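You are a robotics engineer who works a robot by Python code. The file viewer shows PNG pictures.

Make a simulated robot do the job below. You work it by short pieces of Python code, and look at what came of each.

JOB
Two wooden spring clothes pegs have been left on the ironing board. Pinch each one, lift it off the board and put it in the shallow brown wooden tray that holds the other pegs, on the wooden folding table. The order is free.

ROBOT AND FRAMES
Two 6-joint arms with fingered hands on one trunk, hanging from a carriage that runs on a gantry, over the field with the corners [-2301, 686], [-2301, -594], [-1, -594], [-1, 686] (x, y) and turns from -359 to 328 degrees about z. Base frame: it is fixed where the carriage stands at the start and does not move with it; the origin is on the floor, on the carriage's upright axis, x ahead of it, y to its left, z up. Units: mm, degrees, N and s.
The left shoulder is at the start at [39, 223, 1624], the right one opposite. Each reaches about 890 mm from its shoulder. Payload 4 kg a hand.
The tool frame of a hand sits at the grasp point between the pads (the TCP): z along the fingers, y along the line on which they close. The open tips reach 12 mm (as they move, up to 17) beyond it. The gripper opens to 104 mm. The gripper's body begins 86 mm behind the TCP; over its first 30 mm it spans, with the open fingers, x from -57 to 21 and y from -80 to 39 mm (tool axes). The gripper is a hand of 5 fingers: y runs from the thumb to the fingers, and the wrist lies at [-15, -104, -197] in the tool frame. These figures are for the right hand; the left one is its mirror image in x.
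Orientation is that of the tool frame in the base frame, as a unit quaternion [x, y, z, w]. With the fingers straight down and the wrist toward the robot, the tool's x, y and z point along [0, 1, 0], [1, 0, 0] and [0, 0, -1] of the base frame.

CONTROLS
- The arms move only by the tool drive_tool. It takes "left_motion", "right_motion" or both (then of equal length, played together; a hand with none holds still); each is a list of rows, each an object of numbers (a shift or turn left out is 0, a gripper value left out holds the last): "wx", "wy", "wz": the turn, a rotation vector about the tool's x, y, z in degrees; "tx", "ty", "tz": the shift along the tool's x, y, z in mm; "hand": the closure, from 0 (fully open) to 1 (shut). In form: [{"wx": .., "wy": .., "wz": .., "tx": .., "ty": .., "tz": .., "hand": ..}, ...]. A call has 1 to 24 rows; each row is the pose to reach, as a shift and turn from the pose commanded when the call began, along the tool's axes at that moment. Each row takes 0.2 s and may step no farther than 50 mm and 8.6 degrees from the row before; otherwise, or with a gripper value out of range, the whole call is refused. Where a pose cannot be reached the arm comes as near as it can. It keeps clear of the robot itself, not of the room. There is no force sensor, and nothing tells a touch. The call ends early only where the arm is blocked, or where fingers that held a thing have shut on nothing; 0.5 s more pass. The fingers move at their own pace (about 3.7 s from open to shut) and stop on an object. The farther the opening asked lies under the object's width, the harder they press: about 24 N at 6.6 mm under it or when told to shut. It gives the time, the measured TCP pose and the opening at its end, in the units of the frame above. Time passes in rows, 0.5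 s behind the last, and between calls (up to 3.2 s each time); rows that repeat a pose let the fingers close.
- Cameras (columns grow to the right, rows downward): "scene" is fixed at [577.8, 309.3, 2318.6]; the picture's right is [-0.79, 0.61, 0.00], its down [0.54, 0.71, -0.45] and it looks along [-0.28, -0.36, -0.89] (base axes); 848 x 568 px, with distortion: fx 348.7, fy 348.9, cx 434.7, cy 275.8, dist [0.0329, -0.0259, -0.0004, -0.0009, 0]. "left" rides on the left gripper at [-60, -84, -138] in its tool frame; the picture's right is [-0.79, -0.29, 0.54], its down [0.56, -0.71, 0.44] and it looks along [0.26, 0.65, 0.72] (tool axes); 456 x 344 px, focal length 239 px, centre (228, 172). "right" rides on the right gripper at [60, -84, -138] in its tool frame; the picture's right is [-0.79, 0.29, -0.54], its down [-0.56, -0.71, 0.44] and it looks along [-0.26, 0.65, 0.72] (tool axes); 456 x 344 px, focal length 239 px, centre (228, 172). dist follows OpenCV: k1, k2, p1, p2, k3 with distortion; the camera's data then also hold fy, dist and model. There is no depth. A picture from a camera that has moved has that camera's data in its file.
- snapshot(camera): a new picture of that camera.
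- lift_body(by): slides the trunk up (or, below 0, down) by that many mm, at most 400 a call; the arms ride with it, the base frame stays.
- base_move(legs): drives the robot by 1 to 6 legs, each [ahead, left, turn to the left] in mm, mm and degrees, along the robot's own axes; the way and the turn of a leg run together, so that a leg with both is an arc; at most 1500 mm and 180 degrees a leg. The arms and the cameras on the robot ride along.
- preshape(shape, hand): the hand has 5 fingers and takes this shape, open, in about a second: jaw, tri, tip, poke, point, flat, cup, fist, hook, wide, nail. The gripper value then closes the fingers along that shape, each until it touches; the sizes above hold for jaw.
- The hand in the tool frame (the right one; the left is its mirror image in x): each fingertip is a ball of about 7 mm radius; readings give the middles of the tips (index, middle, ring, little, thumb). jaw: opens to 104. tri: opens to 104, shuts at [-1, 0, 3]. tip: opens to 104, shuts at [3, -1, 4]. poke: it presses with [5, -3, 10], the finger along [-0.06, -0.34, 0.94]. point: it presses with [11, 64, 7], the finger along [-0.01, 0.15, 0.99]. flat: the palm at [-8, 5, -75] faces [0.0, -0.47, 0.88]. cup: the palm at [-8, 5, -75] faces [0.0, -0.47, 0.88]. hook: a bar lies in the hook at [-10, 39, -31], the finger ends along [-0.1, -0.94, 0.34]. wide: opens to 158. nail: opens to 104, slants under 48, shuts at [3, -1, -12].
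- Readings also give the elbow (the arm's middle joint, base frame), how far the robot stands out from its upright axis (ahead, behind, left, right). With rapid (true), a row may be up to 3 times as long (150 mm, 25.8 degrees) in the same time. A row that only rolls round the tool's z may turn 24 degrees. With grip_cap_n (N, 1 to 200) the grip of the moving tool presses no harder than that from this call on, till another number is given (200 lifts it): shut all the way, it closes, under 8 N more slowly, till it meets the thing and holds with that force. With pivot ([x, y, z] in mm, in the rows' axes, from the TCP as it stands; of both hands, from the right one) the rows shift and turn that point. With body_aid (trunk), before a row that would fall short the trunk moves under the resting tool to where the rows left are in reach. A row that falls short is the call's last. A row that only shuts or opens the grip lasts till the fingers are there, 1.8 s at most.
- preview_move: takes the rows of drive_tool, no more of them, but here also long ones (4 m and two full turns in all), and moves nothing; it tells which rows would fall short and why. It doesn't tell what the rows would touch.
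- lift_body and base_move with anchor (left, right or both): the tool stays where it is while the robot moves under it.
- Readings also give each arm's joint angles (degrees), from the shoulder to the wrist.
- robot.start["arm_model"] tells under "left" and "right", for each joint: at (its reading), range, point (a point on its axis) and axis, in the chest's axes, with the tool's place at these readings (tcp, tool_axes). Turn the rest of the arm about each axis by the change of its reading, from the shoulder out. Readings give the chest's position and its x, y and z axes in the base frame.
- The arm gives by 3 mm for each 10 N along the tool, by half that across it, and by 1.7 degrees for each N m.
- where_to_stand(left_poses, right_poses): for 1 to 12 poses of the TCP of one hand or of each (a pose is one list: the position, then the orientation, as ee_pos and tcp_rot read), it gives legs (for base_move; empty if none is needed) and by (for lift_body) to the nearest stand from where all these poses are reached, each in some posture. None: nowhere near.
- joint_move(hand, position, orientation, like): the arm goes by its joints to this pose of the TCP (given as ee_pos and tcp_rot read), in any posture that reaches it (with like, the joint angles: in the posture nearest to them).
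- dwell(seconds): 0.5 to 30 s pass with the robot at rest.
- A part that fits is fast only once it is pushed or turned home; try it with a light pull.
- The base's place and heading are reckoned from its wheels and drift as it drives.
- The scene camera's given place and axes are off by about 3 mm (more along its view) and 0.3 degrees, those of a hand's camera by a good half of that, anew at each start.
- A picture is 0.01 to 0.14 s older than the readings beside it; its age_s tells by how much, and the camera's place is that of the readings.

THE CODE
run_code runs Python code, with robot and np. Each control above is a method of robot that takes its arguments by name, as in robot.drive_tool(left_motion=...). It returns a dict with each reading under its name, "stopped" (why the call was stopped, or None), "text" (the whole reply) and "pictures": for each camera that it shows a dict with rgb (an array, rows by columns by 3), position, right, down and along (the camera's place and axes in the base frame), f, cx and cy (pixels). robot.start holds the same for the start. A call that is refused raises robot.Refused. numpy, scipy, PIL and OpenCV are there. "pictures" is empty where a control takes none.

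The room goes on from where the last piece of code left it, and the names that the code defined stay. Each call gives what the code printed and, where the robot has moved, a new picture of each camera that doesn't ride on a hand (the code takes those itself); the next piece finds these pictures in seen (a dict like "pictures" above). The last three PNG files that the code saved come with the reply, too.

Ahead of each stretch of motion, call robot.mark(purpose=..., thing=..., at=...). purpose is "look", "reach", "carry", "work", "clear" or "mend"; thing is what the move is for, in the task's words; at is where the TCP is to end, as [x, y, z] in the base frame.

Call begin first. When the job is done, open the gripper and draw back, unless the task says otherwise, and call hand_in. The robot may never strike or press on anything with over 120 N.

Request:
begin()

```text
The code runs in /workdir/runs/start0.
clock: 0.0
left_ee_pos: [305.8, 330.2, 1107.1]
left_tcp_rot: [0.707, 0.707, 0.0, 0.0]
left_opening: 103.5
left_shape: jaw
left_fingertips: [[-11.1, 58.0, 3.3], [10.2, 59.0, 3.0], [31.4, 59.2, -0.2], [55.1, 54.6, -17.8], [0.6, -58.8, 2.0]]
left_joint angles: [-33.1, 17.8, 0.0, 123.2, 7.5, -52.4, 12.2]
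left_elbow: [-114.4, 325.4, 1333.0]
right_ee_pos: [615.8, -86.6, 982.1]
right_tcp_rot: [0.708, 0.707, 0.0, 0.001]
right_opening: 103.7
right_shape: jaw
right_fingertips: [[11.4, 57.9, 3.3], [-9.9, 58.9, 3.7], [-30.8, 58.4, 0.1], [-55.1, 54.6, -17.5], [0.2, -59.2, 1.7]]
right_joint angles: [44.1, -5.4, 0.0, 9.1, 161.5, 17.1, -161.6]
right_elbow: [297.2, -190.8, 1399.7]
trunk travel left (down, up): [-797.0, 3.0]
robot x, y, heading: [1.2, -0.3, -0.0]
stands out: [693.0, 181.0, 393.0, 283.0]
chest position: [-0.5, 1.0, 1624.3]
chest axes: [[1.0, 0.0, 0.0], [0.0, 1.0, 0.0], [0.0, 0.0, 1.0]]
at 0 s; pictures: scene
```

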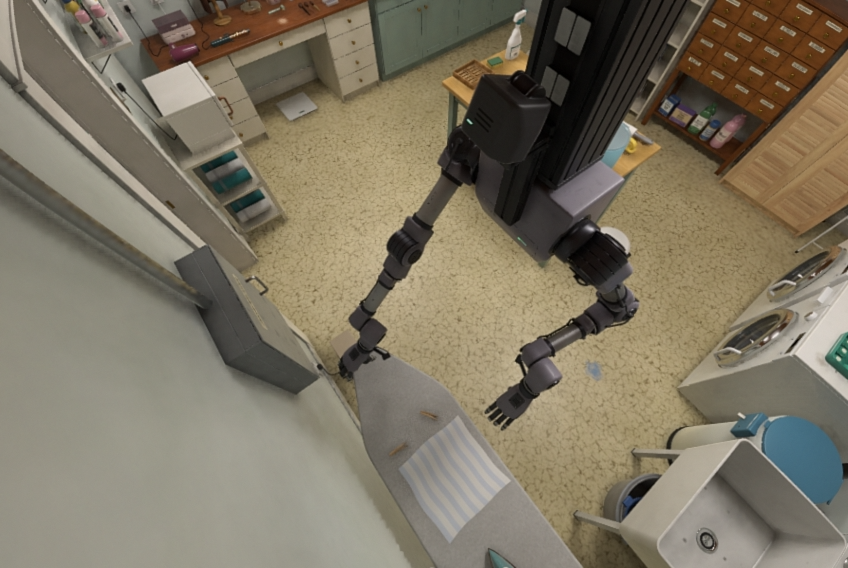

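```python
from PIL import Image
import cv2
print(robot.start.keys())
print(robot.start['arm_model'])
pics={}
for c in ['scene','left','right']:
    r=robot.snapshot(camera=c)
    p=r['pictures'][c]; pics[c]=p
    print(c,{k:v for k,v in p.items() if k!='rgb'})
def save(im,name,scale=1,box=None):
    I=Image.fromarray(np.asarray(im).astype(np.uint8))
    if box: I=I.crop(box)
    I=I.resize((int(I.width*scale),int(I.height*scale)),Image.BICUBIC); I.save(name)
save(pics['left']['rgb'],'l.png',2)
save(pics['right']['rgb'],'r.png',2)
save(pics['scene']['rgb'],'s.png',2)
```

```text
dict_keys(['stopped', 'text', 'clock', 'left_ee_pos', 'left_tcp_rot', 'left_opening', 'left_shape', 'left_fingertips', 'left_joint angles', 'left_elbow', 'right_ee_pos', 'right_tcp_rot', 'right_opening', 'right_shape', 'right_fingertips', 'right_joint angles', 'right_elbow', 'trunk travel left (down, up)', 'robot x, y, heading', 'stands out', 'chest position', 'chest axes', 'pictures', 'arm_model'])
{'left': {'at': [-33.15, 17.83, 0.0, 123.21, 7.54, -52.39, 12.21], 'range': [[-66.0, 170.0], [-23.0, 147.0], [0.0, 0.0], [2.0, 144.0], [-164.0, 164.0], [-115.0, 115.0], [-172.0, 172.0]], 'point': [[40.0, 152.4, 0.0], [40.0, 223.0, 0.0], [-13.7, 254.6, -82.3], [-113.8, 328.3, -290.8], [-15.7, 319.5, -322.2], [201.9, 345.5, -318.6], [235.0, 345.5, -362.5]], 'axis': [[0.0, -1.0, 0.0], [0.8373, 0.0, -0.5468], [0.0, 0.0, 0.0], [-0.1674, -0.952, -0.2563], [-0.9856, 0.1676, 0.021], [-0.1689, -0.9774, -0.1273], [-0.6021, 0.0001, 0.7984]], 'slides': [False, False, False, False, False, False, False], 'tcp': [306.4, 330.4, -515.8], 'tool_axes': [[0.0001, 1.0, 0.0], [1.0, -0.0001, 0.0004], [0.0004, 0.0, -1.0]]}, 'right': {'at': [44.08, -5.44, 0.0, 9.12, 161.54, 17.06, -161.63], 'range': [[-66.0, 170.0], [-23.0, 147.0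], [0.0, 0.0], [2.0, 144.0], [-164.0, 164.0], [-115.0, 115.0], [-172.0, 172.0]], 'point': [[40.0, -152.3, 0.0], [40.0, -223.0, 0.0], [111.5, -213.2, -73.8], [300.1, -190.4, -225.0], [360.8, -180.7, -308.1], [512.5, -101.7, -445.0], [545.7, -101.6, -489.0]], 'axis': [[0.0, -1.0, 0.0], [-0.7183, 0.0, -0.6957], [0.0, 0.0, 0.0], [0.0659, -0.9955, -0.068], [0.7977, 0.0935, -0.5957], [-0.2523, 0.949, -0.1889], [0.6019, 0.0011, -0.7985]], 'slides': [False, False, False, False, False, False, False], 'tcp': [617.0, -86.4, -642.3], 'tool_axes': [[-0.0008, 1.0, 0.0008], [1.0, 0.0008, 0.0002], [0.0002, 0.0008, -1.0]]}}
scene {'position': array([ 577.8,  309.3, 2318.6]), 'right': array([-0.7916,  0.6111,  0.    ]), 'down': array([ 0.5445,  0.7053, -0.4539]), 'along': array([-0.2774, -0.3593, -0.8911]), 'f': 348.7, 'cx': 434.7, 'cy': 275.8, 'fy': 348.9, 'dist': array([ 0.0329, -0.0259, -0.0004, -0.0009,  0.    ]), 'model': 'radial', 'age_s': 0.09}
left {'position': array([ 221.7,  268.8, 1247.7]), 'right': array([-0.2891, -0.7872, -0.5448]), 'down': array([-0.7051,  0.5599, -0.435 ]), 'along': array([ 0.6475,  0.2584, -0.717 ]), 'f': 239.2, 'cx': 228.0, 'cy': 172.0, 'age_s': 0.033}
right {'position': array([ 533.1,  -25.9, 1119.2]), 'right': array([ 0.2888, -0.7888,  0.5427]), 'down': array([-0.7056, -0.5584, -0.4361]), 'along': array([ 0.647 , -0.2571, -0.7178]), 'f': 239.2, 'cx': 228.0, 'cy': 172.0, 'age_s': 0.045}
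at 0 s; pictures: l.png, r.png, s.png
```

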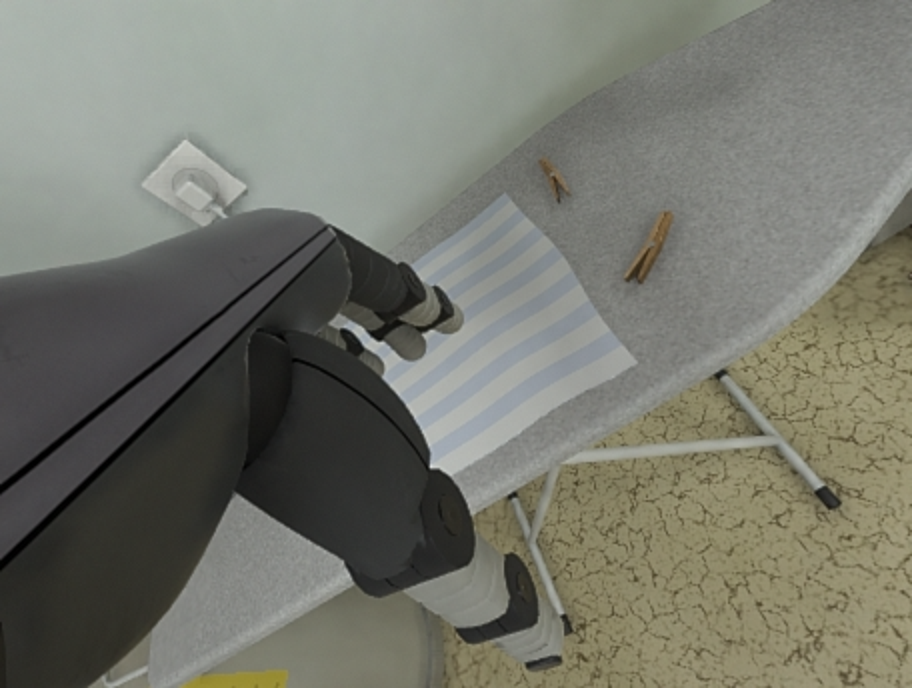

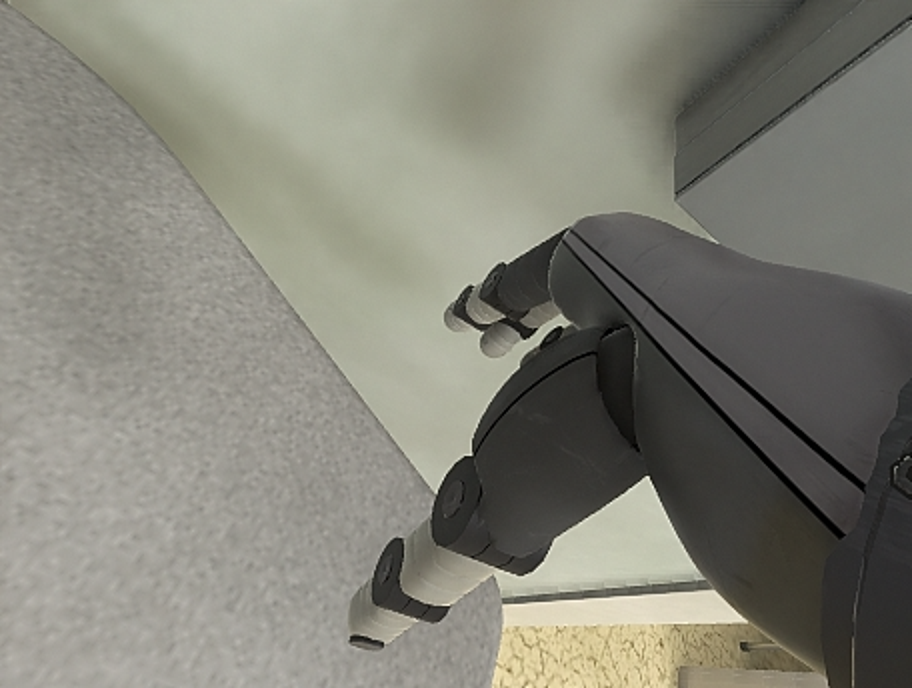

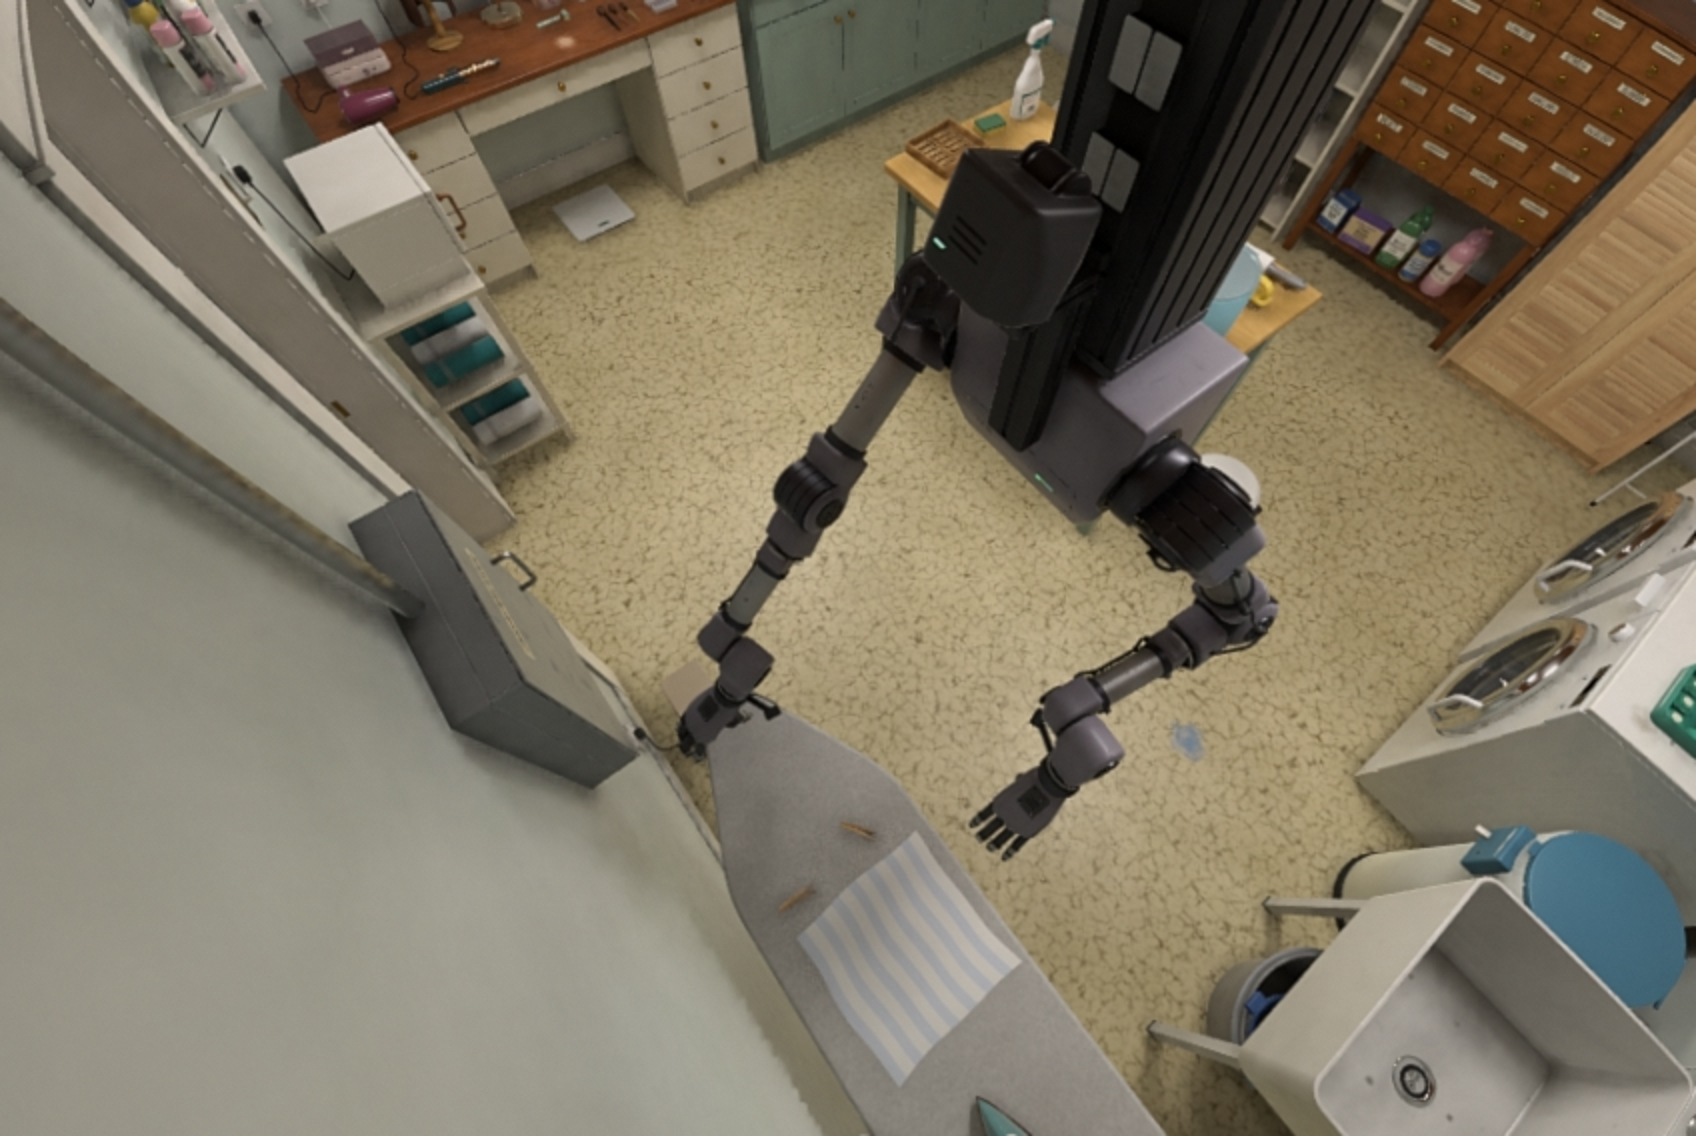

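```python
save(pics['left']['rgb'],'l.png',10,(250,65,350,155))
save(pics['scene']['rgb'],'s.png',12,(380,395,460,475))
save(pics['scene']['rgb'],'t.png',9,(430,0,550,120))
```

```text
at 0 s; pictures: l.png, s.png, t.png
```

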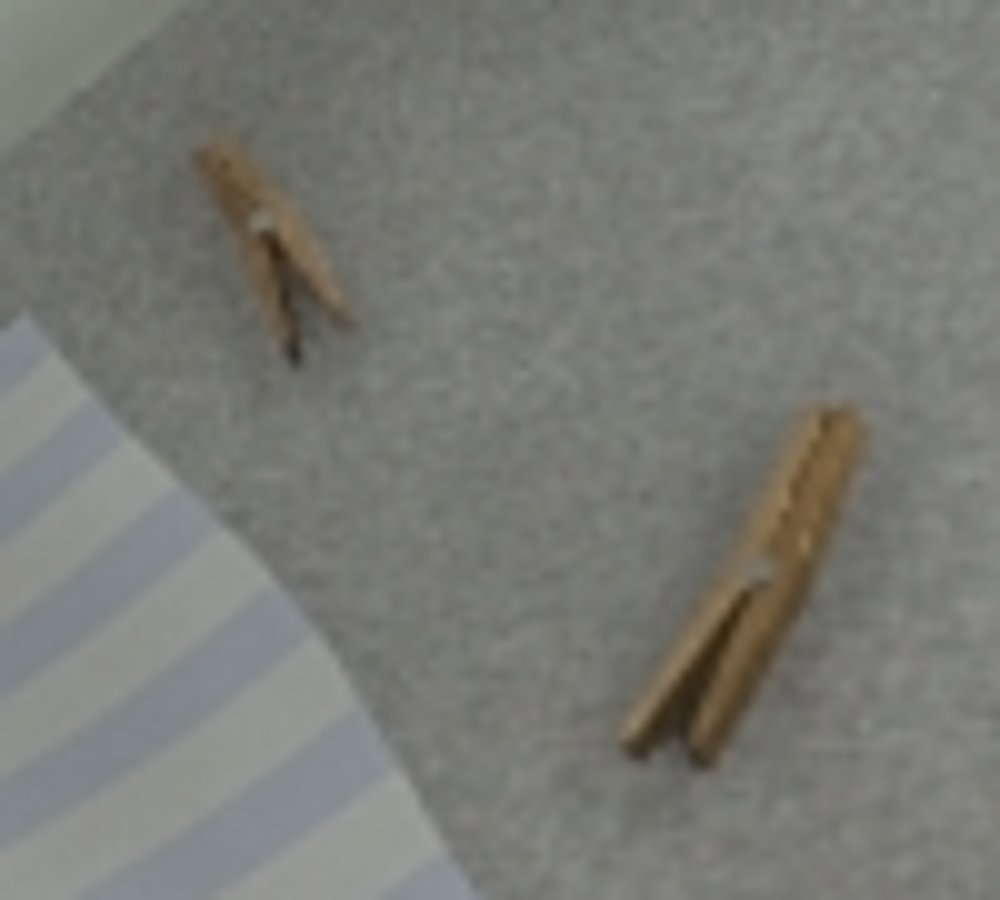

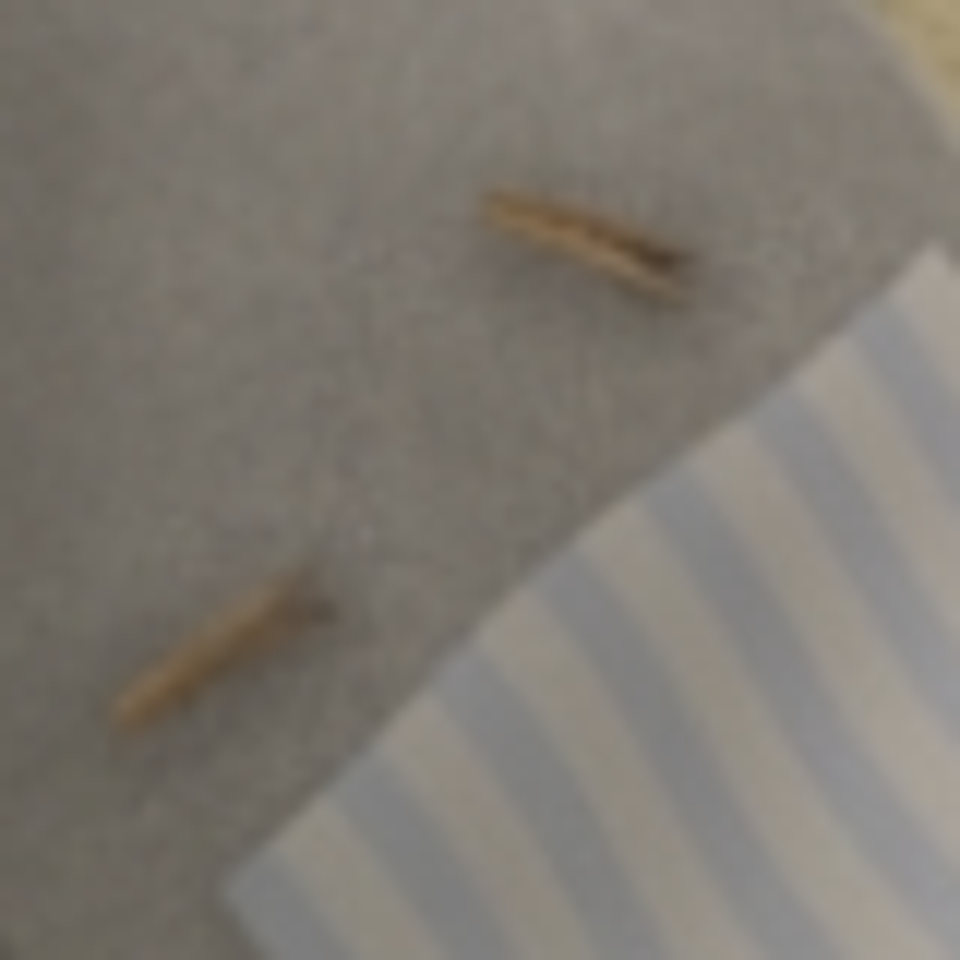

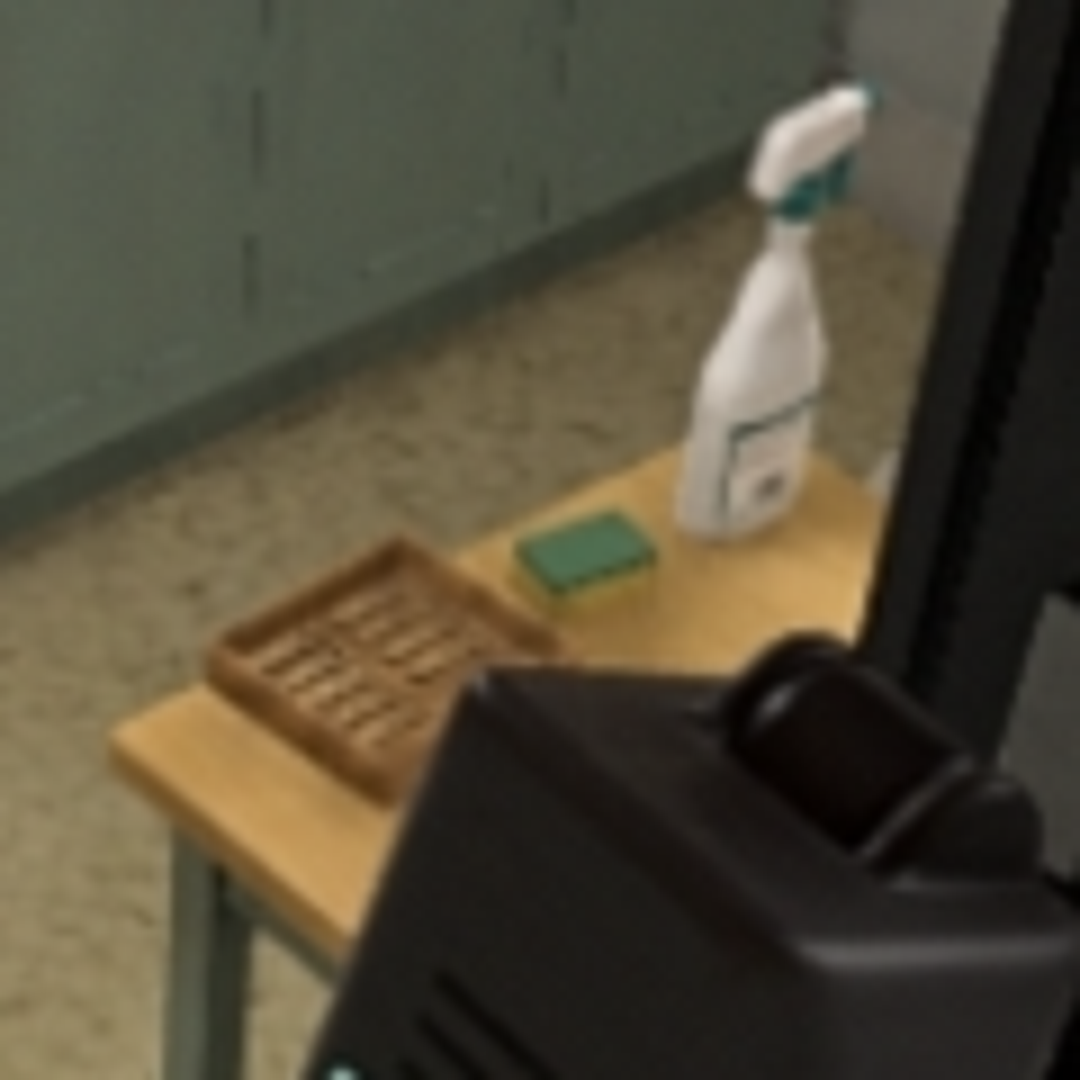

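```python
from scipy.spatial.transform import Rotation as Rot
np.set_printoptions(precision=1,suppress=True,linewidth=150)
def ray(p,u,v):
    if 'dist' in p and p['dist'] is not None:
        K=np.array([[p['f'],0,p['cx']],[0,p.get('fy',p['f']),p['cy']],[0,0,1]])
        x,y=cv2.undistortPoints(np.array([[[u,v]]],float),K,np.array(p['dist'],float))[0,0]
    else:
        x=(u-p['cx'])/p['f']; y=(v-p['cy'])/p['f']
    d=x*np.array(p['right'])+y*np.array(p['down'])+np.array(p['along'])
    return np.array(p['position'],float),d/np.linalg.norm(d)
def onz(p,u,v,z):
    o,d=ray(p,u,v); return o+d*(z-o[2])/d[2]
def tri(*rs):
    A=np.zeros((3,3));b=np.zeros(3)
    for o,d in rs:
        M=np.eye(3)-np.outer(d,d);A+=M;b+=M@o
    X=np.linalg.solve(A,b)
    return X,[round(float(np.linalg.norm(np.cross(X-o,d))),1) for o,d in rs]
def proj(p,X):
    X=np.atleast_2d(X)-np.array(p['position'])
    c=np.stack([X@np.array(p['right']),X@np.array(p['down']),X@np.array(p['along'])],1)
    if 'dist' in p and p['dist'] is not None:
        K=np.array([[p['f'],0,p['cx']],[0,p.get('fy',p['f']),p['cy']],[0,0,1]])
        return cv2.projectPoints(c,np.zeros(3),np.zeros(3),K,np.array(p['dist'],float))[0][:,0]
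    return np.stack([p['cx']+p['f']*c[:,0]/c[:,2],p['cy']+p['f']*c[:,1]/c[:,2]],1)
L=pics['left'];S=pics['scene']
l=lambda x,y:ray(L,250+x/10,65+y/10)
s=lambda x,y:ray(S,380+x/12,395+y/12)
print('A nose',tri(l(835,412),s(485,207)))
print('A tail',tri(l(665,750),s(688,282)))
print('A spring',tri(l(762,572),s(582,238)))
print('B nose',tri(l(210,148),s(118,718)))
print('B tail',tri(l(322,337),s(318,595)))
print('cloth',tri(l(25,312),s(222,892)))
print('cloth2',tri(ray(L,637/2,363/2),s(938,243)))
t=lambda x,y,z:onz(S,430+x/9,y/9,z)
for z in [700,750,800,850,900]:
    print(z,'corner',t(112,735,z),'corner2',onz(S,1322/2,294/2,z),'tray',t(205,660,z+30),t(400,537,z+30),t(395,785,z+30),t(570,655,z+30),'bottle',t(745,520,z))
print('leg foot?',onz(S,1086/2,532/2,0))
```

```text
A nose (array([533.3, 162.5, 882.1]), [0.4, 0.4])
A tail (array([495.3, 220.7, 876.9]), [1.7, 1.7])
A spring (array([514.3, 189.2, 879.5]), [1.0, 1.0])
B nose (array([707. , 211.7, 885.6]), [1.7, 1.7])
B tail (array([640.1, 220.2, 877. ]), [0.7, 0.7])
cloth (array([708.6, 267.9, 880.3]), [1.1, 1.1])
cloth2 (array([424.4, 260.4, 874.2]), [1.6, 1.6])
700 corner [ -926.9 -1547.5   700. ] corner2 [-1622.4  -190.4   700. ] tray [-1014.9 -1540.3   730. ] [-1240.8 -1565.5   730. ] [-1035.7 -1331.9   730. ] [-1249.  -1366.9   730. ] bottle [-1518.4 -1441.4   700. ]
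750 corner [ -880.5 -1490.2   750. ] corner2 [-1554.4  -175.    750. ] tray [ -964.7 -1482.1   780. ] [-1183.6 -1506.5   780. ] [ -984.9 -1280.3   780. ] [-1191.5 -1314.2   780. ] bottle [-1453.6 -1387.3   750. ]
800 corner [ -834.  -1432.8   800. ] corner2 [-1486.5  -159.5   800. ] tray [ -914.6 -1423.8   830. ] [-1126.3 -1447.5   830. ] [ -934.1 -1228.6   830. ] [-1134.  -1261.4   830. ] bottle [-1388.9 -1333.2   800. ]
850 corner [ -787.5 -1375.5   850. ] corner2 [-1418.5  -144.1   850. ] tray [ -864.5 -1365.6   880. ] [-1069.1 -1388.5   880. ] [ -883.3 -1177.    880. ] [-1076.5 -1208.6   880. ] bottle [-1324.1 -1279.1   850. ]
900 corner [ -741.  -1318.1   900. ] corner2 [-1350.5  -128.7   900. ] tray [ -814.3 -1307.4   930. ] [-1011.8 -1329.5   930. ] [ -832.5 -1125.3   930. ] [-1019.  -1155.9   930. ] bottle [-1259.4 -1225.    900. ]
leg foot? [-842.2 -191.3    0. ]
at 0 s; pictures: none, as the robot has not moved
```

```python
from scipy.optimize import least_squares
AM=robot.start['arm_model']
def fk(side,q,full=False):
    m=AM[side]; R=np.eye(3); t=np.zeros(3); pts=[]
    for i in range(7):
        a=np.array(m['axis'][i]);p=np.array(m['point'][i])
        pts.append(R@p+t)
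        if np.linalg.norm(a)<.5: continue
        Ri=Rot.from_rotvec(a/np.linalg.norm(a)*np.radians(q[i]-m['at'][i])).as_matrix()
        t=t+R@(p-Ri@p); R=R@Ri
    P=R@np.array(m['tcp'])+t; T=R@np.array(m['tool_axes']).T
    return (P,T,np.array(pts)) if full else (P,T)
idx=[0,1,3,4,5,6]
def ik(side,P,T,q0):
    rg=np.array(AM[side]['range'])[idx]
    def f(x):
        q=np.zeros(7);q[idx]=x;p,t=fk(side,q)
        return np.r_[p-P,300*Rot.from_matrix(t@T.T).as_rotvec()]
    x0=np.clip(np.array(q0,float)[idx],rg[:,0]+1e-3,rg[:,1]-1e-3)
    r=least_squares(f,x0,bounds=(rg[:,0],rg[:,1]),max_nfev=60)
    q=np.zeros(7);q[idx]=r.x
    return q,np.linalg.norm(r.fun)
def ikall(side,P,T,n=14):
    rg=np.array(AM[side]['range']);rng=np.random.default_rng(0);out=[]
    for k in range(n):
        q,e=ik(side,P,T,rng.uniform(rg[:,0],rg[:,1]))
        if e<1 and not any(np.abs(q-o).max()<2 for o in out): out.append(q)
    return out
def down(yaw):
    y=np.array([np.cos(np.radians(yaw)),np.sin(np.radians(yaw)),0]);z=np.array([0,0,-1.])
    return np.stack([np.cross(y,z),y,z],1)
for cz in [1624,1500,1400,1300]:
    c=np.array([0,0,cz])
    for side,P,yaw in [('right',[514,190,870],33),('left',[675,216,870],-97),('left',[675,216,870],83),('left',[514,190,870],33),('right',[675,216,870],83)]:
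        print(cz,side,P,yaw,ikall(side,np.array(P)-c,down(yaw)))
def ortho(p,z,x0,x1,y0,y1,res):
    # image up = +x, right = -y
    xs=np.arange(x1,x0,-res)-res/2;ys=np.arange(y1,y0,-res)-res/2
    X,Y=np.meshgrid(xs,ys,indexing='ij')
    Pn=np.stack([X.ravel(),Y.ravel(),np.full(X.size,z)],1).astype(float)
    uv=proj(p,Pn).reshape(len(xs),len(ys),2).astype(np.float32)-0.5
    return cv2.remap(np.asarray(p['rgb']).astype(np.uint8),uv[...,0],uv[...,1],cv2.INTER_CUBIC)
save(np.hstack([ortho(L,880,470,730,130,280,0.3),ortho(S,880,470,730,130,280,0.3)]),'o.png')
```

```text
1624 right [514, 190, 870] 33 []
1624 left [675, 216, 870] -97 []
1624 left [675, 216, 870] 83 []
1624 left [514, 190, 870] 33 []
1624 right [675, 216, 870] 83 []
1500 right [514, 190, 870] 33 []
1500 left [675, 216, 870] -97 []
1500 left [675, 216, 870] 83 []
1500 left [514, 190, 870] 33 [array([  9.6, -13.7,   0. ,  57.9, -48.9, -44.1,  60.7]), array([   8.4,   -2.5,    0. ,   73.9,  152.7,   53. , -136.4])]
1500 right [675, 216, 870] 83 []
1400 right [514, 190, 870] 33 []
1400 left [675, 216, 870] -97 []
1400 left [675, 216, 870] 83 []
1400 left [514, 190, 870] 33 [array([  6.6, -18.6,   0. ,  81.2, -42.6, -59.2,  42.9]), array([   5.8,   -3. ,    0. ,   94.9,  156.6,   69.5, -145.4])]
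1400 right [675, 216, 870] 83 []
1300 right [514, 190, 870] 33 []
1300 left [675, 216, 870] -97 []
1300 left [675, 216, 870] 83 [array([ 70.5,  -5.3,   0. ,   4.4, 140.1,  77.1, -82. ]), array([ 57.4,  -5.4,   0. ,  31.4, 140.1,  87.7, -91.2])]
1300 left [514, 190, 870] 33 [array([   8.6,   -3.8,    0. ,  109.8,  157.3,   85.8, -152.5])]
1300 right [675, 216, 870] 83 []
at 0 s; pictures: o.png
```

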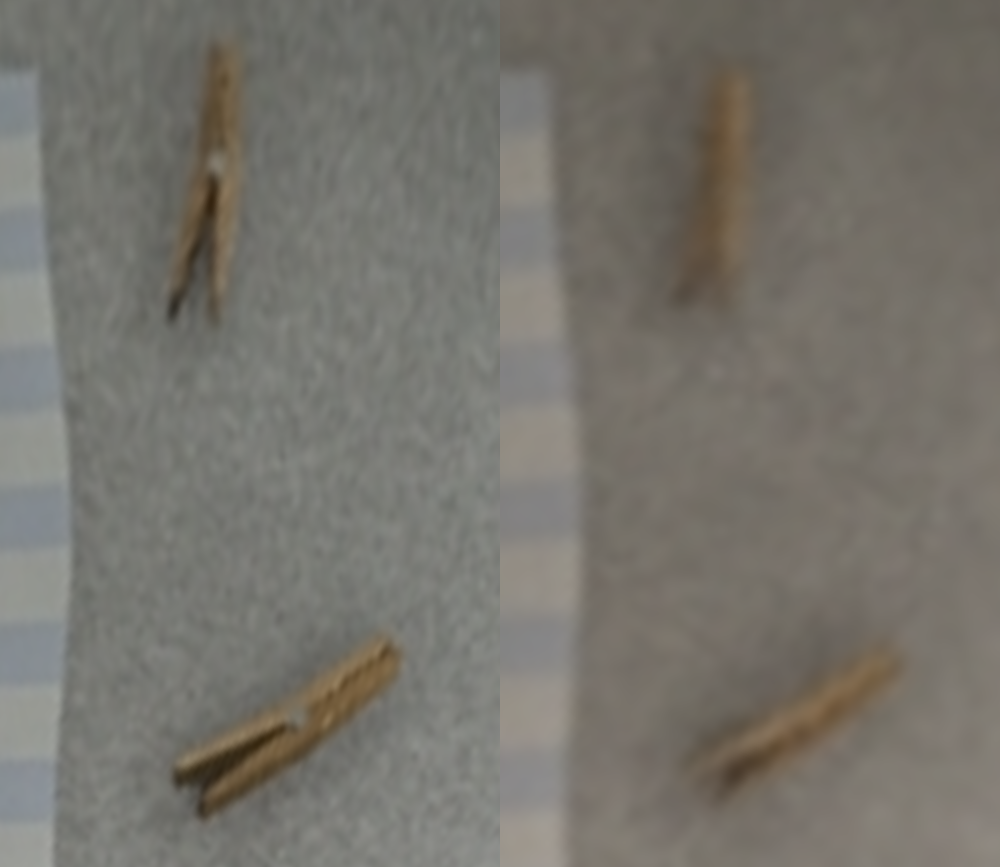

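```python
import time
def rod(a,th):
    K=np.array([[0,-a[2],a[1]],[a[2],0,-a[0]],[-a[1],a[0],0]]);return np.eye(3)+np.sin(th)*K+(1-np.cos(th))*K@K
MM={s_:dict(ax=[np.array(a)/max(np.linalg.norm(a),1e-9) for a in AM[s_]['axis']],pt=np.array(AM[s_]['point']),at=np.array(AM[s_]['at']),rg=np.array(AM[s_]['range']),tcp=np.array(AM[s_]['tcp']),T=np.array(AM[s_]['tool_axes']).T) for s_ in AM}
def fkj(side,q):
    m=MM[side];R=np.eye(3);t=np.zeros(3);ps=[];as_=[]
    for i in idx:
        p=m['pt'][i];ps.append(R@p+t);as_.append(R@m['ax'][i])
        Ri=rod(m['ax'][i],np.radians(q[i]-m['at'][i]));t=t+R@(p-Ri@p);R=R@Ri
    P=R@m['tcp']+t;ps=np.array(ps);as_=np.array(as_)
    return P,R@m['T'],np.vstack([np.cross(as_,P-ps).T,300*as_.T]),ps
def ik2(side,P,T,q0,it=40):
    q=np.array(q0,float);rg=MM[side]['rg']
    for k in range(it):
        p,t,J,_=fkj(side,q);e=np.r_[P-p,300*cv2.Rodrigues(T@t.T)[0].ravel()]
        n=np.linalg.norm(e)
        if n<.2:break
        d=np.degrees(np.linalg.solve(J.T@J+50*np.eye(6),J.T@e));d*=min(1,20/np.abs(d).max())
        q[idx]+=d;q=np.clip(q,rg[:,0],rg[:,1])
    return q,n
def Rz(a):return rod([0,0,1],np.radians(a))
def ikb(side,P,T,b,q0):
    R=Rz(b[2]);return ik2(side,R.T@(np.array(P)-np.array([b[0],b[1],b[3]])),R.T@T,q0)
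def margin(side,q):
    rg=MM[side]['rg'][idx];x=q[idx];m=np.minimum(x-rg[:,0],rg[:,1]-x);m[2]=min(x[2]-15,144-x[2]);return m.min()
seeds={'n':[20,10,0,70,0,-50,0],'f+':[20,10,0,70,140,50,-120],'f-':[20,10,0,70,-140,50,120]}
t0=time.time()
for name,tg in [('R-A L-B',{'right':([514,190,870],31),'left':([675,216,870],-97)}),('R-B L-A',{'right':([675,216,870],83),'left':([514,190,870],31)})]:
    res=[]
    for y in [0,100,200,300,400]:
        for h in [-30,-15,0,15,30]:
            for z in [1500,1420,1340]:
                b=[-1,y,h,z];o={}
                for sd,(P,yw) in tg.items():
                    sol=[]
                    for k,q0 in seeds.items():
                        q,e=ikb(sd,P,down(yw),b,q0)
                        if e<1: sol.append((round(margin(sd,q)),k,q.round()))
                    if not sol:break
                    o[sd]=sol
                else: res.append((min(max(x[0] for x in o[sd]) for sd in o),b,o))
    res.sort(key=lambda r:-r[0]);print(name,time.time()-t0)
    for r in res[:8]:print(r)
```

```text
R-A L-B 1.536733865737915
R-B L-A 2.8197474479675293
at 0 s; pictures: none, as the robot has not moved
```

```python
for sd,P,yw in [('right',[514,190,870],31),('left',[675,216,870],-97),('right',[675,216,870],83),('left',[514,190,870],31)]:
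    print(sd,P,yw)
    for z in [1500,1420,1340,1260]:
        print(' z',z,' heading -45..45')
        for y in [-100,0,100,200,300,400,500,600]:
            row=[]
            for h in [-45,-30,-15,0,15,30,45]:
                sol=[]
                for k,q0 in seeds.items():
                    q,e=ikb(sd,P,down(yw),[-1,y,h,z],q0)
                    if e<1: sol.append(('n' if q[5]<0 else 'f')+str(round(margin(sd,q))))
                row.append(','.join(sorted(set(sol))).ljust(9))
            if any(r.strip() for r in row):print('  y',str(y).rjust(4),'|'.join(row))
```

```text
|f12,n38  |f27,n53  |f35,n36  |f18      
 z 1420  heading -45..45
  y -100          |         |         |         |         |f0       |n7       
  y    0          |         |         |         |         |n0       |n13      
  y  100          |         |         |         |         |n9       |n24      
  y  200          |         |         |         |n8       |n23      |n35      
  y  300          |         |f0       |f7,n8    |f13,n23  |n37      |n27      
  y  400          |f6       |f13,n8   |f22,n22  |f18,n40  |n37      |f0,n8    
  y  500          |f14,n7   |f25,n20  |f38,n37  |f34,n47  |f26,n24  |         
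  y  600          |         |f21,n31  |f38,n49  |f48,n52  |f19,n13,n16|         
 z 1340  heading -45..45
  y -100          |         |         |         |         |         |n4       
  y    0          |         |         |         |         |         |n11      
  y  100          |         |         |         |         |n6       |n24      
  y  200          |         |         |         |n4       |n22      |n20      
  y  300          |         |         |f5,n5    |f4,n23   |n23      |n10      
  y  400          |f0       |f9,n5    |f21,n22  |f5,n31   |n25      |         
  y  500 f2       |f12,n4   |f22,n19  |f32,n40  |f17,n34  |         |         
  y  600          |f17,n15  |f33,n32  |f45,n46  |f43,n39  |         |         
 z 1260  heading -45..45
  y -100          |         |         |         |         |         |n0       
  y    0          |         |         |         |         |         |n8       
  y  100          |         |         |         |         |n2       |n18      
  y  200          |         |         |         |n0       |n18      |n8       
  y  300          |         |         |f5,n1    |n22      |n11      |         
  y  400          |         |f8,n2    |f17,n22  |n20      |         |         
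  y  500 f2       |f9,n2    |f22,n19  |f23,n30  |f4,n24   |         |         
  y  600 n1       |f19,n14  |f32,n26  |f35,n39  |         |         |         
left [675, 216, 870] -97
 z 1500  heading -45..45
 z 1420  heading -45..45
  y    0 f-7,n30  |         |         |         |         |         |         
  y  100 f15,n44  |n19      |         |         |         |         |         
  y  200 f19,n43  |n16      |         |         |         |         |         
  y  300 f13,n40  |         |         |         |         |         |         
  y  400 n17      |         |         |         |         |         |         
 z 1340  heading -45..45
  y -100 f-3,n30  |n7       |         |         |         |         |         
  y    0 f26,n49  |f12,n25  |         |         |         |         |         
  y  100 f35,n47  |f22,n26  |         |         |         |         |         
  y  200 f38,n40  |f22,n27  |         |         |         |         |         
  y  300 f34,n35  |f12,n32  |         |         |         |         |         
  y  400 f23,n36  |         |         |         |         |         |         
  y  500 n9       |         |         |         |         |         |         
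 z 1260  heading -45..45
  y -100 f25,n5   |f11,n18  |         |         |         |         |         
  y    0 f17      |f23,n21  |f6,n13   |         |         |         |         
  y  100 f44,n53  |f24,n19  |f15,n15  |         |         |         |         
  y  200 f38,n39  |f26,n18  |f11,n21  |         |         |         |         
  y  300 f34,n28  |f29,n21  |n2       |         |         |         |         
  y  400 f34,n26  |f11,n24  |         |         |         |         |         
  y  500 f17,n32  |         |         |         |         |         |         
right [675, 216, 870] 83
 z 1500  heading -45..45
  y  200          |         |         |         |         |         |n26      
  y  300          |         |         |         |         |         |n26      
 z 1420  heading -45..45
  y    0          |         |         |         |         |         |f-1,n26  
  y  100          |         |         |         |         |n5       |f22,n45  
  y  200          |         |         |         |         |f8,n33   |f29,n52  
  y  300          |         |         |         |         |f11,n38  |f28,n55  
  y  400          |         |         |         |         |f1,n33   |f19,n47  
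  y  500          |         |         |         |         |         |n24      
 z 1340  heading -45..45
  y -100          |         |         |         |         |         |n16      
  y    0          |         |         |         |         |n8       |f29,n37  
  y  100          |         |         |         |         |f23,n29  |f41,n41  
  y  200          |         |         |         |f-1,n22  |f32,n34  |f46,n47  
  y  300          |         |         |         |f10,n31  |f34,n34  |f45,n58  
  y  400          |         |         |         |f4,n30   |f28,n36  |f39,n46  
  y  500          |         |         |         |         |f13,n35  |f25,n30  
  y  600          |         |         |         |         |         |n5       
 z 1260  heading -45..45
  y -100          |         |         |         |         |         |f22,n28  
  y    0          |         |         |         |         |f19,n20  |f34,n32  
  y  100          |         |         |         |f5,n13   |f30,n28  |f41,n33  
  y  200          |         |         |         |f24,n22  |f33,n25  |f3,f47,n44
  y  300          |         |         |         |f29,n21  |f33,n27  |f56,n48  
  y  400          |         |         |         |f25,n19  |f34,n32  |         
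  y  500          |         |         |         |f11,n18  |f29,n34  |         
  y  600          |         |         |         |         |f2,n26   |f17      
left [514, 190, 870] 31
 z 1500  heading -45..45
  y -100 n26      |n45      |n32      |n20      |f3,n9    |f8       |         
  y    0 n37      |n32      |f2,n20   |f10,n10  |f9,n1    |         |         
  y  100 n32      |f6,n20   |f16,n10  |f9,n1    |         |         |         
  y  200 f7,n21   |f19,n11  |f9,n2    |         |         |         |         
  y  300 f18,n14  |f12,n4   |f1       |         |         |         |         
  y  400 f17,n9   |f5       |         |         |         |         |         
 z 1420  heading -45..45
  y -100 n12      |n39      |n35      |n19      |n5       |f4       |         
  y    0 n30      |n35      |n19      |f6,n6    |f6       |         |         
  y  100 n34      |f1,n19   |f13,n6   |f6       |         |         |         
  y  200 f3,n21   |f17,n8   |f6       |         |         |         |         
  y  300 f17,n11  |f9,n0    |         |         |         |         |         
  y  400 f16,n6   |f2       |         |         |         |         |         
  y  500 f10,n3   |         |         |         |         |         |         
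 z 1340  heading -45..45
  y -100          |n26      |n36      |n17      |n2       |         |         
  y    0 n19      |n28      |n18      |f5,n2    |f2       |         |         
  y  100 n23      |n18      |f12,n2   |f2       |         |         |         
  y  200 n20      |f17,n4   |f2       |         |         |         |         
  y  300 f13,n9   |f6       |         |         |         |         |         
  y  400 f14,n3   |         |         |         |         |         |         
  y  500 f8       |         |         |         |         |         |         
 z 1260  heading -45..45
  y -100          |         |n23      |n16      |         |         |         
  y    0          |n16      |n17      |f5       |         |         |         
  y  100 n8       |n17      |f13      |         |         |         |         
  y  200 n12      |f9,n0    |         |         |         |         |         
  y  300 f0,n7    |f2       |         |         |         |         |         
  y  400 f8,n0    |         |         |         |         |         |         
  y  500 f5       |         |         |         |         |         |         
  y  600 f4       |         |         |         |         |         |
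at 0 s; pictures: none, as the robot has not moved
```

```python
Rr=pics['right']
print('cab corner',tri(ray(Rr,676/2,197/2),ray(S,637/2,753/2)),tri(ray(Rr,676/2,118/2),ray(S,593/2,787/2)))
print('iron tip',onz(S,978/2,1098/2,890))
print('board edges',[onz(S,u/2,v/2,872) for u,v in [(725,880),(865,1130),(880,765),(1160,1130),(712,760),(790,712)]])
print('wall foot',onz(Rr,600/2,592/2,0),onz(Rr,600/2,622/2,0))
qR=np.array(robot.start['right_joint angles']);qL=np.array(robot.start['left_joint angles'])
def sim(side,q,keys,n=8,show=True):
    # keys: (P,yaw,base)
    for (P0,y0,b0),(P1,y1,b1) in zip(keys,keys[1:]):
        worst=0;mm=999
        for s_ in np.linspace(0,1,n+1)[1:]:
            q,e=ikb(side,np.array(P0)*(1-s_)+np.array(P1)*s_,down(y0*(1-s_)+y1*s_),np.array(b0)*(1-s_)+np.array(b1)*s_,q)
            worst=max(worst,e);mm=min(mm,margin(side,q))
        if show:print('  ',P1,y1,b1,q,'err',round(worst,1),'margin',round(mm))
    return q
P0=[616,-87,982]
for z in [1480,1440]:
  print('Z',z)
  sim('left',qL,[([306,330,1107],0,[0,0,0,1624]),([306,330,1107],0,[0,0,0,z]),([514,190,950],31,[0,0,0,z]),([514,190,865],31,[0,0,0,z])])
  for y,h in [(0,55),(150,45),(250,40)]:
    print('anchor',y,h)
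    sim('right',qR,[(P0,0,[0,0,0,1624]),(P0,0,[0,0,0,z]),(P0,0,[0,y,h,z]),([675,216,950],83,[0,y,h,z]),([675,216,865],83,[0,y,h,z])])
    print([ikb('right',[675,216,865],down(83),[0,y,h,z],q0) for q0 in seeds.values()])
```

```text
cab corner (array([ 755.3, -132.2, 1045.7]), [6.1, 6.1]) (array([ 842.1, -129. , 1047.4]), [4.3, 4.3])
iron tip [603.7 633.9 890. ]
board edges [array([761.1, 106. , 872. ]), array([777.2, 557. , 872. ]), array([404.5, 119.9, 872. ]), array([397.9, 851.7, 872. ]), array([665.7, -95. , 872. ]), array([486.8, -78.6, 872. ])]
wall foot [ 1061.  -1150.1     0. ] [  981.8 -1160.6     0. ]
Z 1480
   [306, 330, 1107] 0 [0, 0, 0, 1480] [-39.8  46.2   0.  144.   10.4 -65.9  41.1] err 21.8 margin 0
   [514, 190, 950] 31 [0, 0, 0, 1480] [  6.4 -18.3   0.   81.9 -41.1 -58.7  40.3] err 0.1 margin 2
   [514, 190, 865] 31 [0, 0, 0, 1480] [  8.4 -14.2   0.   62.9 -45.8 -45.7  54.5] err 0.0 margin 5
anchor 0 55
   [616, -87, 982] 0 [0, 0, 0, 1480] [ 23.9  -7.1   0.   72.5 164.   60.2 172. ] err 991.2 margin -13
   [616, -87, 982] 0 [0, 0, 55, 1480] [ -2.1  65.3   0.  105.5 164.  115.  172. ] err 545.8 margin 0
   [675, 216, 950] 83 [0, 0, 55, 1480] [ 14.5  44.7   0.   91.1 164.   72.1 152.4] err 530.8 margin 0
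   [675, 216, 865] 83 [0, 0, 55, 1480] [ 22.8  34.6   0.   63.4 164.   64.1 131. ] err 506.7 margin 0
[(array([ 35. ,  21.1,   0. ,  31. ,  54.9, -48.2, -67.1]), np.float64(0.04667845051372954)), (array([   6.7,   30. ,    0. ,   51.7,  164. ,   -1.1, -172. ]), np.float64(311.9585608891265)), (array([ 43.7,  24.6,   0. ,   2. , -97.6,  40.9,  71.6]), np.float64(100.33428504408239))]
anchor 150 45
   [616, -87, 982] 0 [0, 0, 0, 1480] [ 23.9  -7.1   0.   72.5 164.   60.2 172. ] err 991.2 margin -13
   [616, -87, 982] 0 [0, 150, 45, 1480] [ -4.7  73.7   0.  106.6 164.  115.  172. ] err 596.4 margin 0
   [675, 216, 950] 83 [0, 150, 45, 1480] [  4.6  55.9   0.  107.4 164.   69.9 155.6] err 586.2 margin 0
   [675, 216, 865] 83 [0, 150, 45, 1480] [ 12.7  40.8   0.   81.2 164.   69.6 132.8] err 579.0 margin 0
[(array([ 25.8,  24.1,   0. ,  44.8,  58.9, -56.8, -71.3]), np.float64(0.006362033474530288)), (array([  -5.1,   39.4,    0. ,   72.1,  144.1,    1.2, -149.3]), np.float64(315.5240468272762)), (array([  31.4,   27.6,    0. ,   13.7, -102.2,   50.9,   76.6]), np.float64(0.17431161823291272))]
anchor 250 40
   [616, -87, 982] 0 [0, 0, 0, 1480] [ 23.9  -7.1   0.   72.5 164.   60.2 172. ] err 991.2 margin -13
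   [616, -87, 982] 0 [0, 250, 40, 1480] [ -6.5  79.8   0.  104.6 164.  115.  172. ] err 641.5 margin 0
   [675, 216, 950] 83 [0, 250, 40, 1480] [ -0.2  64.4   0.  114.2 164.   66.4 152. ] err 639.4 margin 0
   [675, 216, 865] 83 [0, 250, 40, 1480] [  6.1  48.5   0.   90.9 164.   69.6 134.6] err 631.8 margin 0
[(array([ 24.7,  28.1,   0. ,  43.3,  64.9, -60.7, -79.7]), np.float64(0.059577956020280036)), (array([ -12.8,   47.5,    0. ,   84.5,  144. ,   -1.5, -131.8]), np.float64(301.0722255329314)), (array([ 32.2,  30.6,   0. ,   8.4, -99.5,  55.9,  67. ]), np.float64(0.11517232074328637))]
Z 1440
   [306, 330, 1107] 0 [0, 0, 0, 1440] [-41.2  58.5   0.  144.   13.9 -66.   51.3] err 50.9 margin 0
   [514, 190, 950] 31 [0, 0, 0, 1440] [  6.8 -20.3   0.   88.8 -40.7 -64.4  35.1] err 28.7 margin 0
   [514, 190, 865] 31 [0, 0, 0, 1440] [  6.9 -16.1   0.   72.7 -42.8 -52.   47.1] err 0.0 margin 3
anchor 0 55
   [616, -87, 982] 0 [0, 0, 0, 1440] [170.  -23.    0.    2.  146.7  24.8 172. ] err 1720.4 margin -13
   [616, -87, 982] 0 [0, 0, 55, 1440] [170.  -23.    0.    2.  113.   76.4 172. ] err 1504.4 margin -13
   [675, 216, 950] 83 [0, 0, 55, 1440] [170.  -23.    0.    2.   96.6  56.1 172. ] err 1490.3 margin -13
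   [675, 216, 865] 83 [0, 0, 55, 1440] [170.  -23.    0.    2.  103.9  49.8 172. ] err 1554.7 margin -13
[(array([ 26.3,  22.8,   0. ,  52.1,  49.9, -55.4, -53.3]), np.float64(0.004432001342819951)), (array([  -4.6,   38.9,    0. ,   63.9,  164. ,    0.2, -172. ]), np.float64(306.24859916325755)), (array([  29.7,   28.2,    0. ,   26.7, -110.3,   48.4,   98.7]), np.float64(0.17406999439047097))]
anchor 150 45
   [616, -87, 982] 0 [0, 0, 0, 1440] [170.  -23.    0.    2.  146.7  24.8 172. ] err 1720.4 margin -13
   [616, -87, 982] 0 [0, 150, 45, 1440] [170.  -23.    0.    2.  110.4  76.8 172. ] err 1510.9 margin -13
   [675, 216, 950] 83 [0, 150, 45, 1440] [170.  -23.    0.    2.   93.2  50.7 172. ] err 1523.5 margin -13
   [675, 216, 865] 83 [0, 150, 45, 1440] [170.  -23.    0.    2.  122.   45.9 172. ] err 1611.2 margin -13
[(array([ 20.1,  26.4,   0. ,  60. ,  56.9, -61.6, -61.1]), np.float64(0.024146399531472313)), (array([ -22.1,   49.5,    0. ,   83.5,  164. ,   -4.2, -172. ]), np.float64(294.26008471890725)), (array([  23.2,   30.9,    0. ,   34.4, -106.8,   55.7,   92.5]), np.float64(0.09469511026785359))]
anchor 250 40
   [616, -87, 982] 0 [0, 0, 0, 1440] [170.  -23.    0.    2.  146.7  24.8 172. ] err 1720.4 margin -13
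   [616, -87, 982] 0 [0, 250, 40, 1440] [170.  -23.    0.    2.  107.5  75.6 172. ] err 1515.1 margin -13
   [675, 216, 950] 83 [0, 250, 40, 1440] [170.  -23.    0.    2.   94.3  46.8 172. ] err 1537.8 margin -13
   [675, 216, 865] 83 [0, 250, 40, 1440] [170.  -22.    0.    2.  129.4  59.7 172. ] err 1639.2 margin -13
[(array([ 18.2,  30.9,   0. ,  59.4,  64.1, -64.5, -68.8]), np.float64(0.0015348515906536799)), (array([ -20.8,   60.4,    0. ,   93.7,  144.4,   -0.4, -130.8]), np.float64(300.05646005523784)), (array([  21.8,   34.1,    0. ,   32.2, -102.1,   60. ,   84.1]), np.float64(0.00562297979576826))]
at 0 s; pictures: none, as the robot has not moved
```

```python
print('sink feet',onz(S,1150/2,1030/2,0),onz(S,1268/2,905/2,0))
for z in [800,900,1000]:print('sink rim',z,onz(S,1315/2,1085/2,z),onz(S,1482/2,880/2,z))
for z in [1480,1460]:
  bA=[0,330,10,z];bB=[0,270,-50,z]
  qa,e=ikb('right',[514,190,950],down(31),bA,seeds['n']);print(qa,e)
  sim('right',qa,[([514,190,950],31,bA),([514,190,865],31,bA),([514,190,1000],31,bA)])
  Pl=Rz(-50)@np.array([306,330,1107-1624+z])+[0,270,0];print(Pl)
  sim('left',qL,[(Pl,-50,bB),([675,216,950],-97,bB),([675,216,865],-97,bB),([675,216,1000],-97,bB)])
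for s_ in np.linspace(0,1,11):
    P,T=fk('right',qR*(1-s_)+qa*s_);print(P+[0,0,1624],T[:,2]*10,T[:,1]*10)
print(robot.where_to_stand(right_poses=[[514,190,865]+list(Rot.from_matrix(down(31)).as_quat())])['text'])
print(robot.where_to_stand(left_poses=[[675,216,865]+list(Rot.from_matrix(down(-97)).as_quat())])['text'])
save(ortho(S,850,-1600,900,-1600,1100,2.5),'o.png')
```

```text
sink feet [ 146.  1012.9    0. ] [-360.4 1016.7    0. ]
sink rim 800 [ 127.1 1004.5  800. ] [-405.4 1005.   800. ]
sink rim 900 [156.7 958.7 900. ] [-340.7  959.2  900. ]
sink rim 1000 [ 186.4  912.9 1000. ] [-275.9  913.3 1000. ]
[  1.3  -0.9   0.   99.   12.8 -65.8 -22.9] 0.0006536354028594192
   [514, 190, 865] 31 [0, 330, 10, 1480] [  2.7  -0.6   0.   82.1  15.5 -50.8 -27.3] err 0.2 margin 22
   [514, 190, 1000] 31 [0, 330, 10, 1480] [  2.3  -1.1   0.  107.   12.  -74.6 -20.9] err 0.0 margin 22
[449.5 247.7 963. ]
   [675, 216, 950] -97 [0, 270, -50, 1480] [ 13.4  37.9   0.   69.4  70.3 -69.6 -66.6] err 0.1 margin 24
   [675, 216, 865] -97 [0, 270, -50, 1480] [ 26.1  30.6   0.   38.5  68.6 -63.9 -87.9] err 0.1 margin 23
   [675, 216, 1000] -97 [0, 270, -50, 1480] [ 10.5  42.8   0.   79.5  72.9 -71.7 -58.5] err 0.2 margin 33
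[  1.5  -1.    0.  102.3  12.4 -69.3 -22. ] 0.0012680288307115567
   [514, 190, 865] 31 [0, 330, 10, 1460] [  2.   -0.7   0.   86.5  14.7 -54.4 -26.1] err 0.2 margin 22
   [514, 190, 1000] 31 [0, 330, 10, 1460] [  3.   -1.2   0.  109.9  11.7 -78.2 -20.1] err 0.0 margin 22
[449.5 247.7 943. ]
   [675, 216, 950] -97 [0, 270, -50, 1460] [ 12.   39.8   0.   73.8  71.3 -70.6 -63.2] err 0.2 margin 24
   [675, 216, 865] -97 [0, 270, -50, 1460] [ 21.1  32.2   0.   49.3  68.6 -65.7 -80.8] err 0.0 margin 34
   [675, 216, 1000] -97 [0, 270, -50, 1460] [  9.7  45.    0.   82.8  74.2 -72.3 -55.6] err 0.0 margin 41
[617.  -87.1 981.6] [ -0.  -0. -10.] [10.  0. -0.]
[ 657.5  -98.2 1001.4] [ 2.4  0.1 -9.7] [ 9.7 -0.   2.4]
[ 683.4  -99.2 1029.6] [ 4.4  0.6 -8.9] [8.9 0.4 4.5]
[ 692.1  -92.6 1058.5] [ 5.7  1.5 -8.1] [8.  1.1 5.9]
[ 684.1  -83.5 1081.1] [ 6.1  2.6 -7.4] [7.2 2.1 6.6]
[ 662.7  -78.  1093.9] [ 5.8  3.5 -7.3] [6.7 3.1 6.8]
[ 632.4  -81.9 1097. ] [ 4.9  3.9 -7.8] [6.6 4.2 6.3]
[ 597.6  -99.3 1094.4] [ 3.8  3.7 -8.5] [6.9 5.1 5.2]
[ 560.8 -131.1 1092.5] [ 2.5  2.7 -9.3] [7.5 5.5 3.6]
[ 522.6 -175.2 1097.4] [ 1.2  1.4 -9.8] [8.4 5.1 1.7]
[ 481.9 -227.1 1114. ] [  0.  -0. -10.] [ 9.3  3.6 -0. ]
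legs: [[0.0, 300.0, 0.0]]
by: -200.0
legs: [[0.0, 75.0, 0.0], [0.0, 0.0, -30.0]]
by: -500.0
at 0 s; pictures: scene, o.png
```

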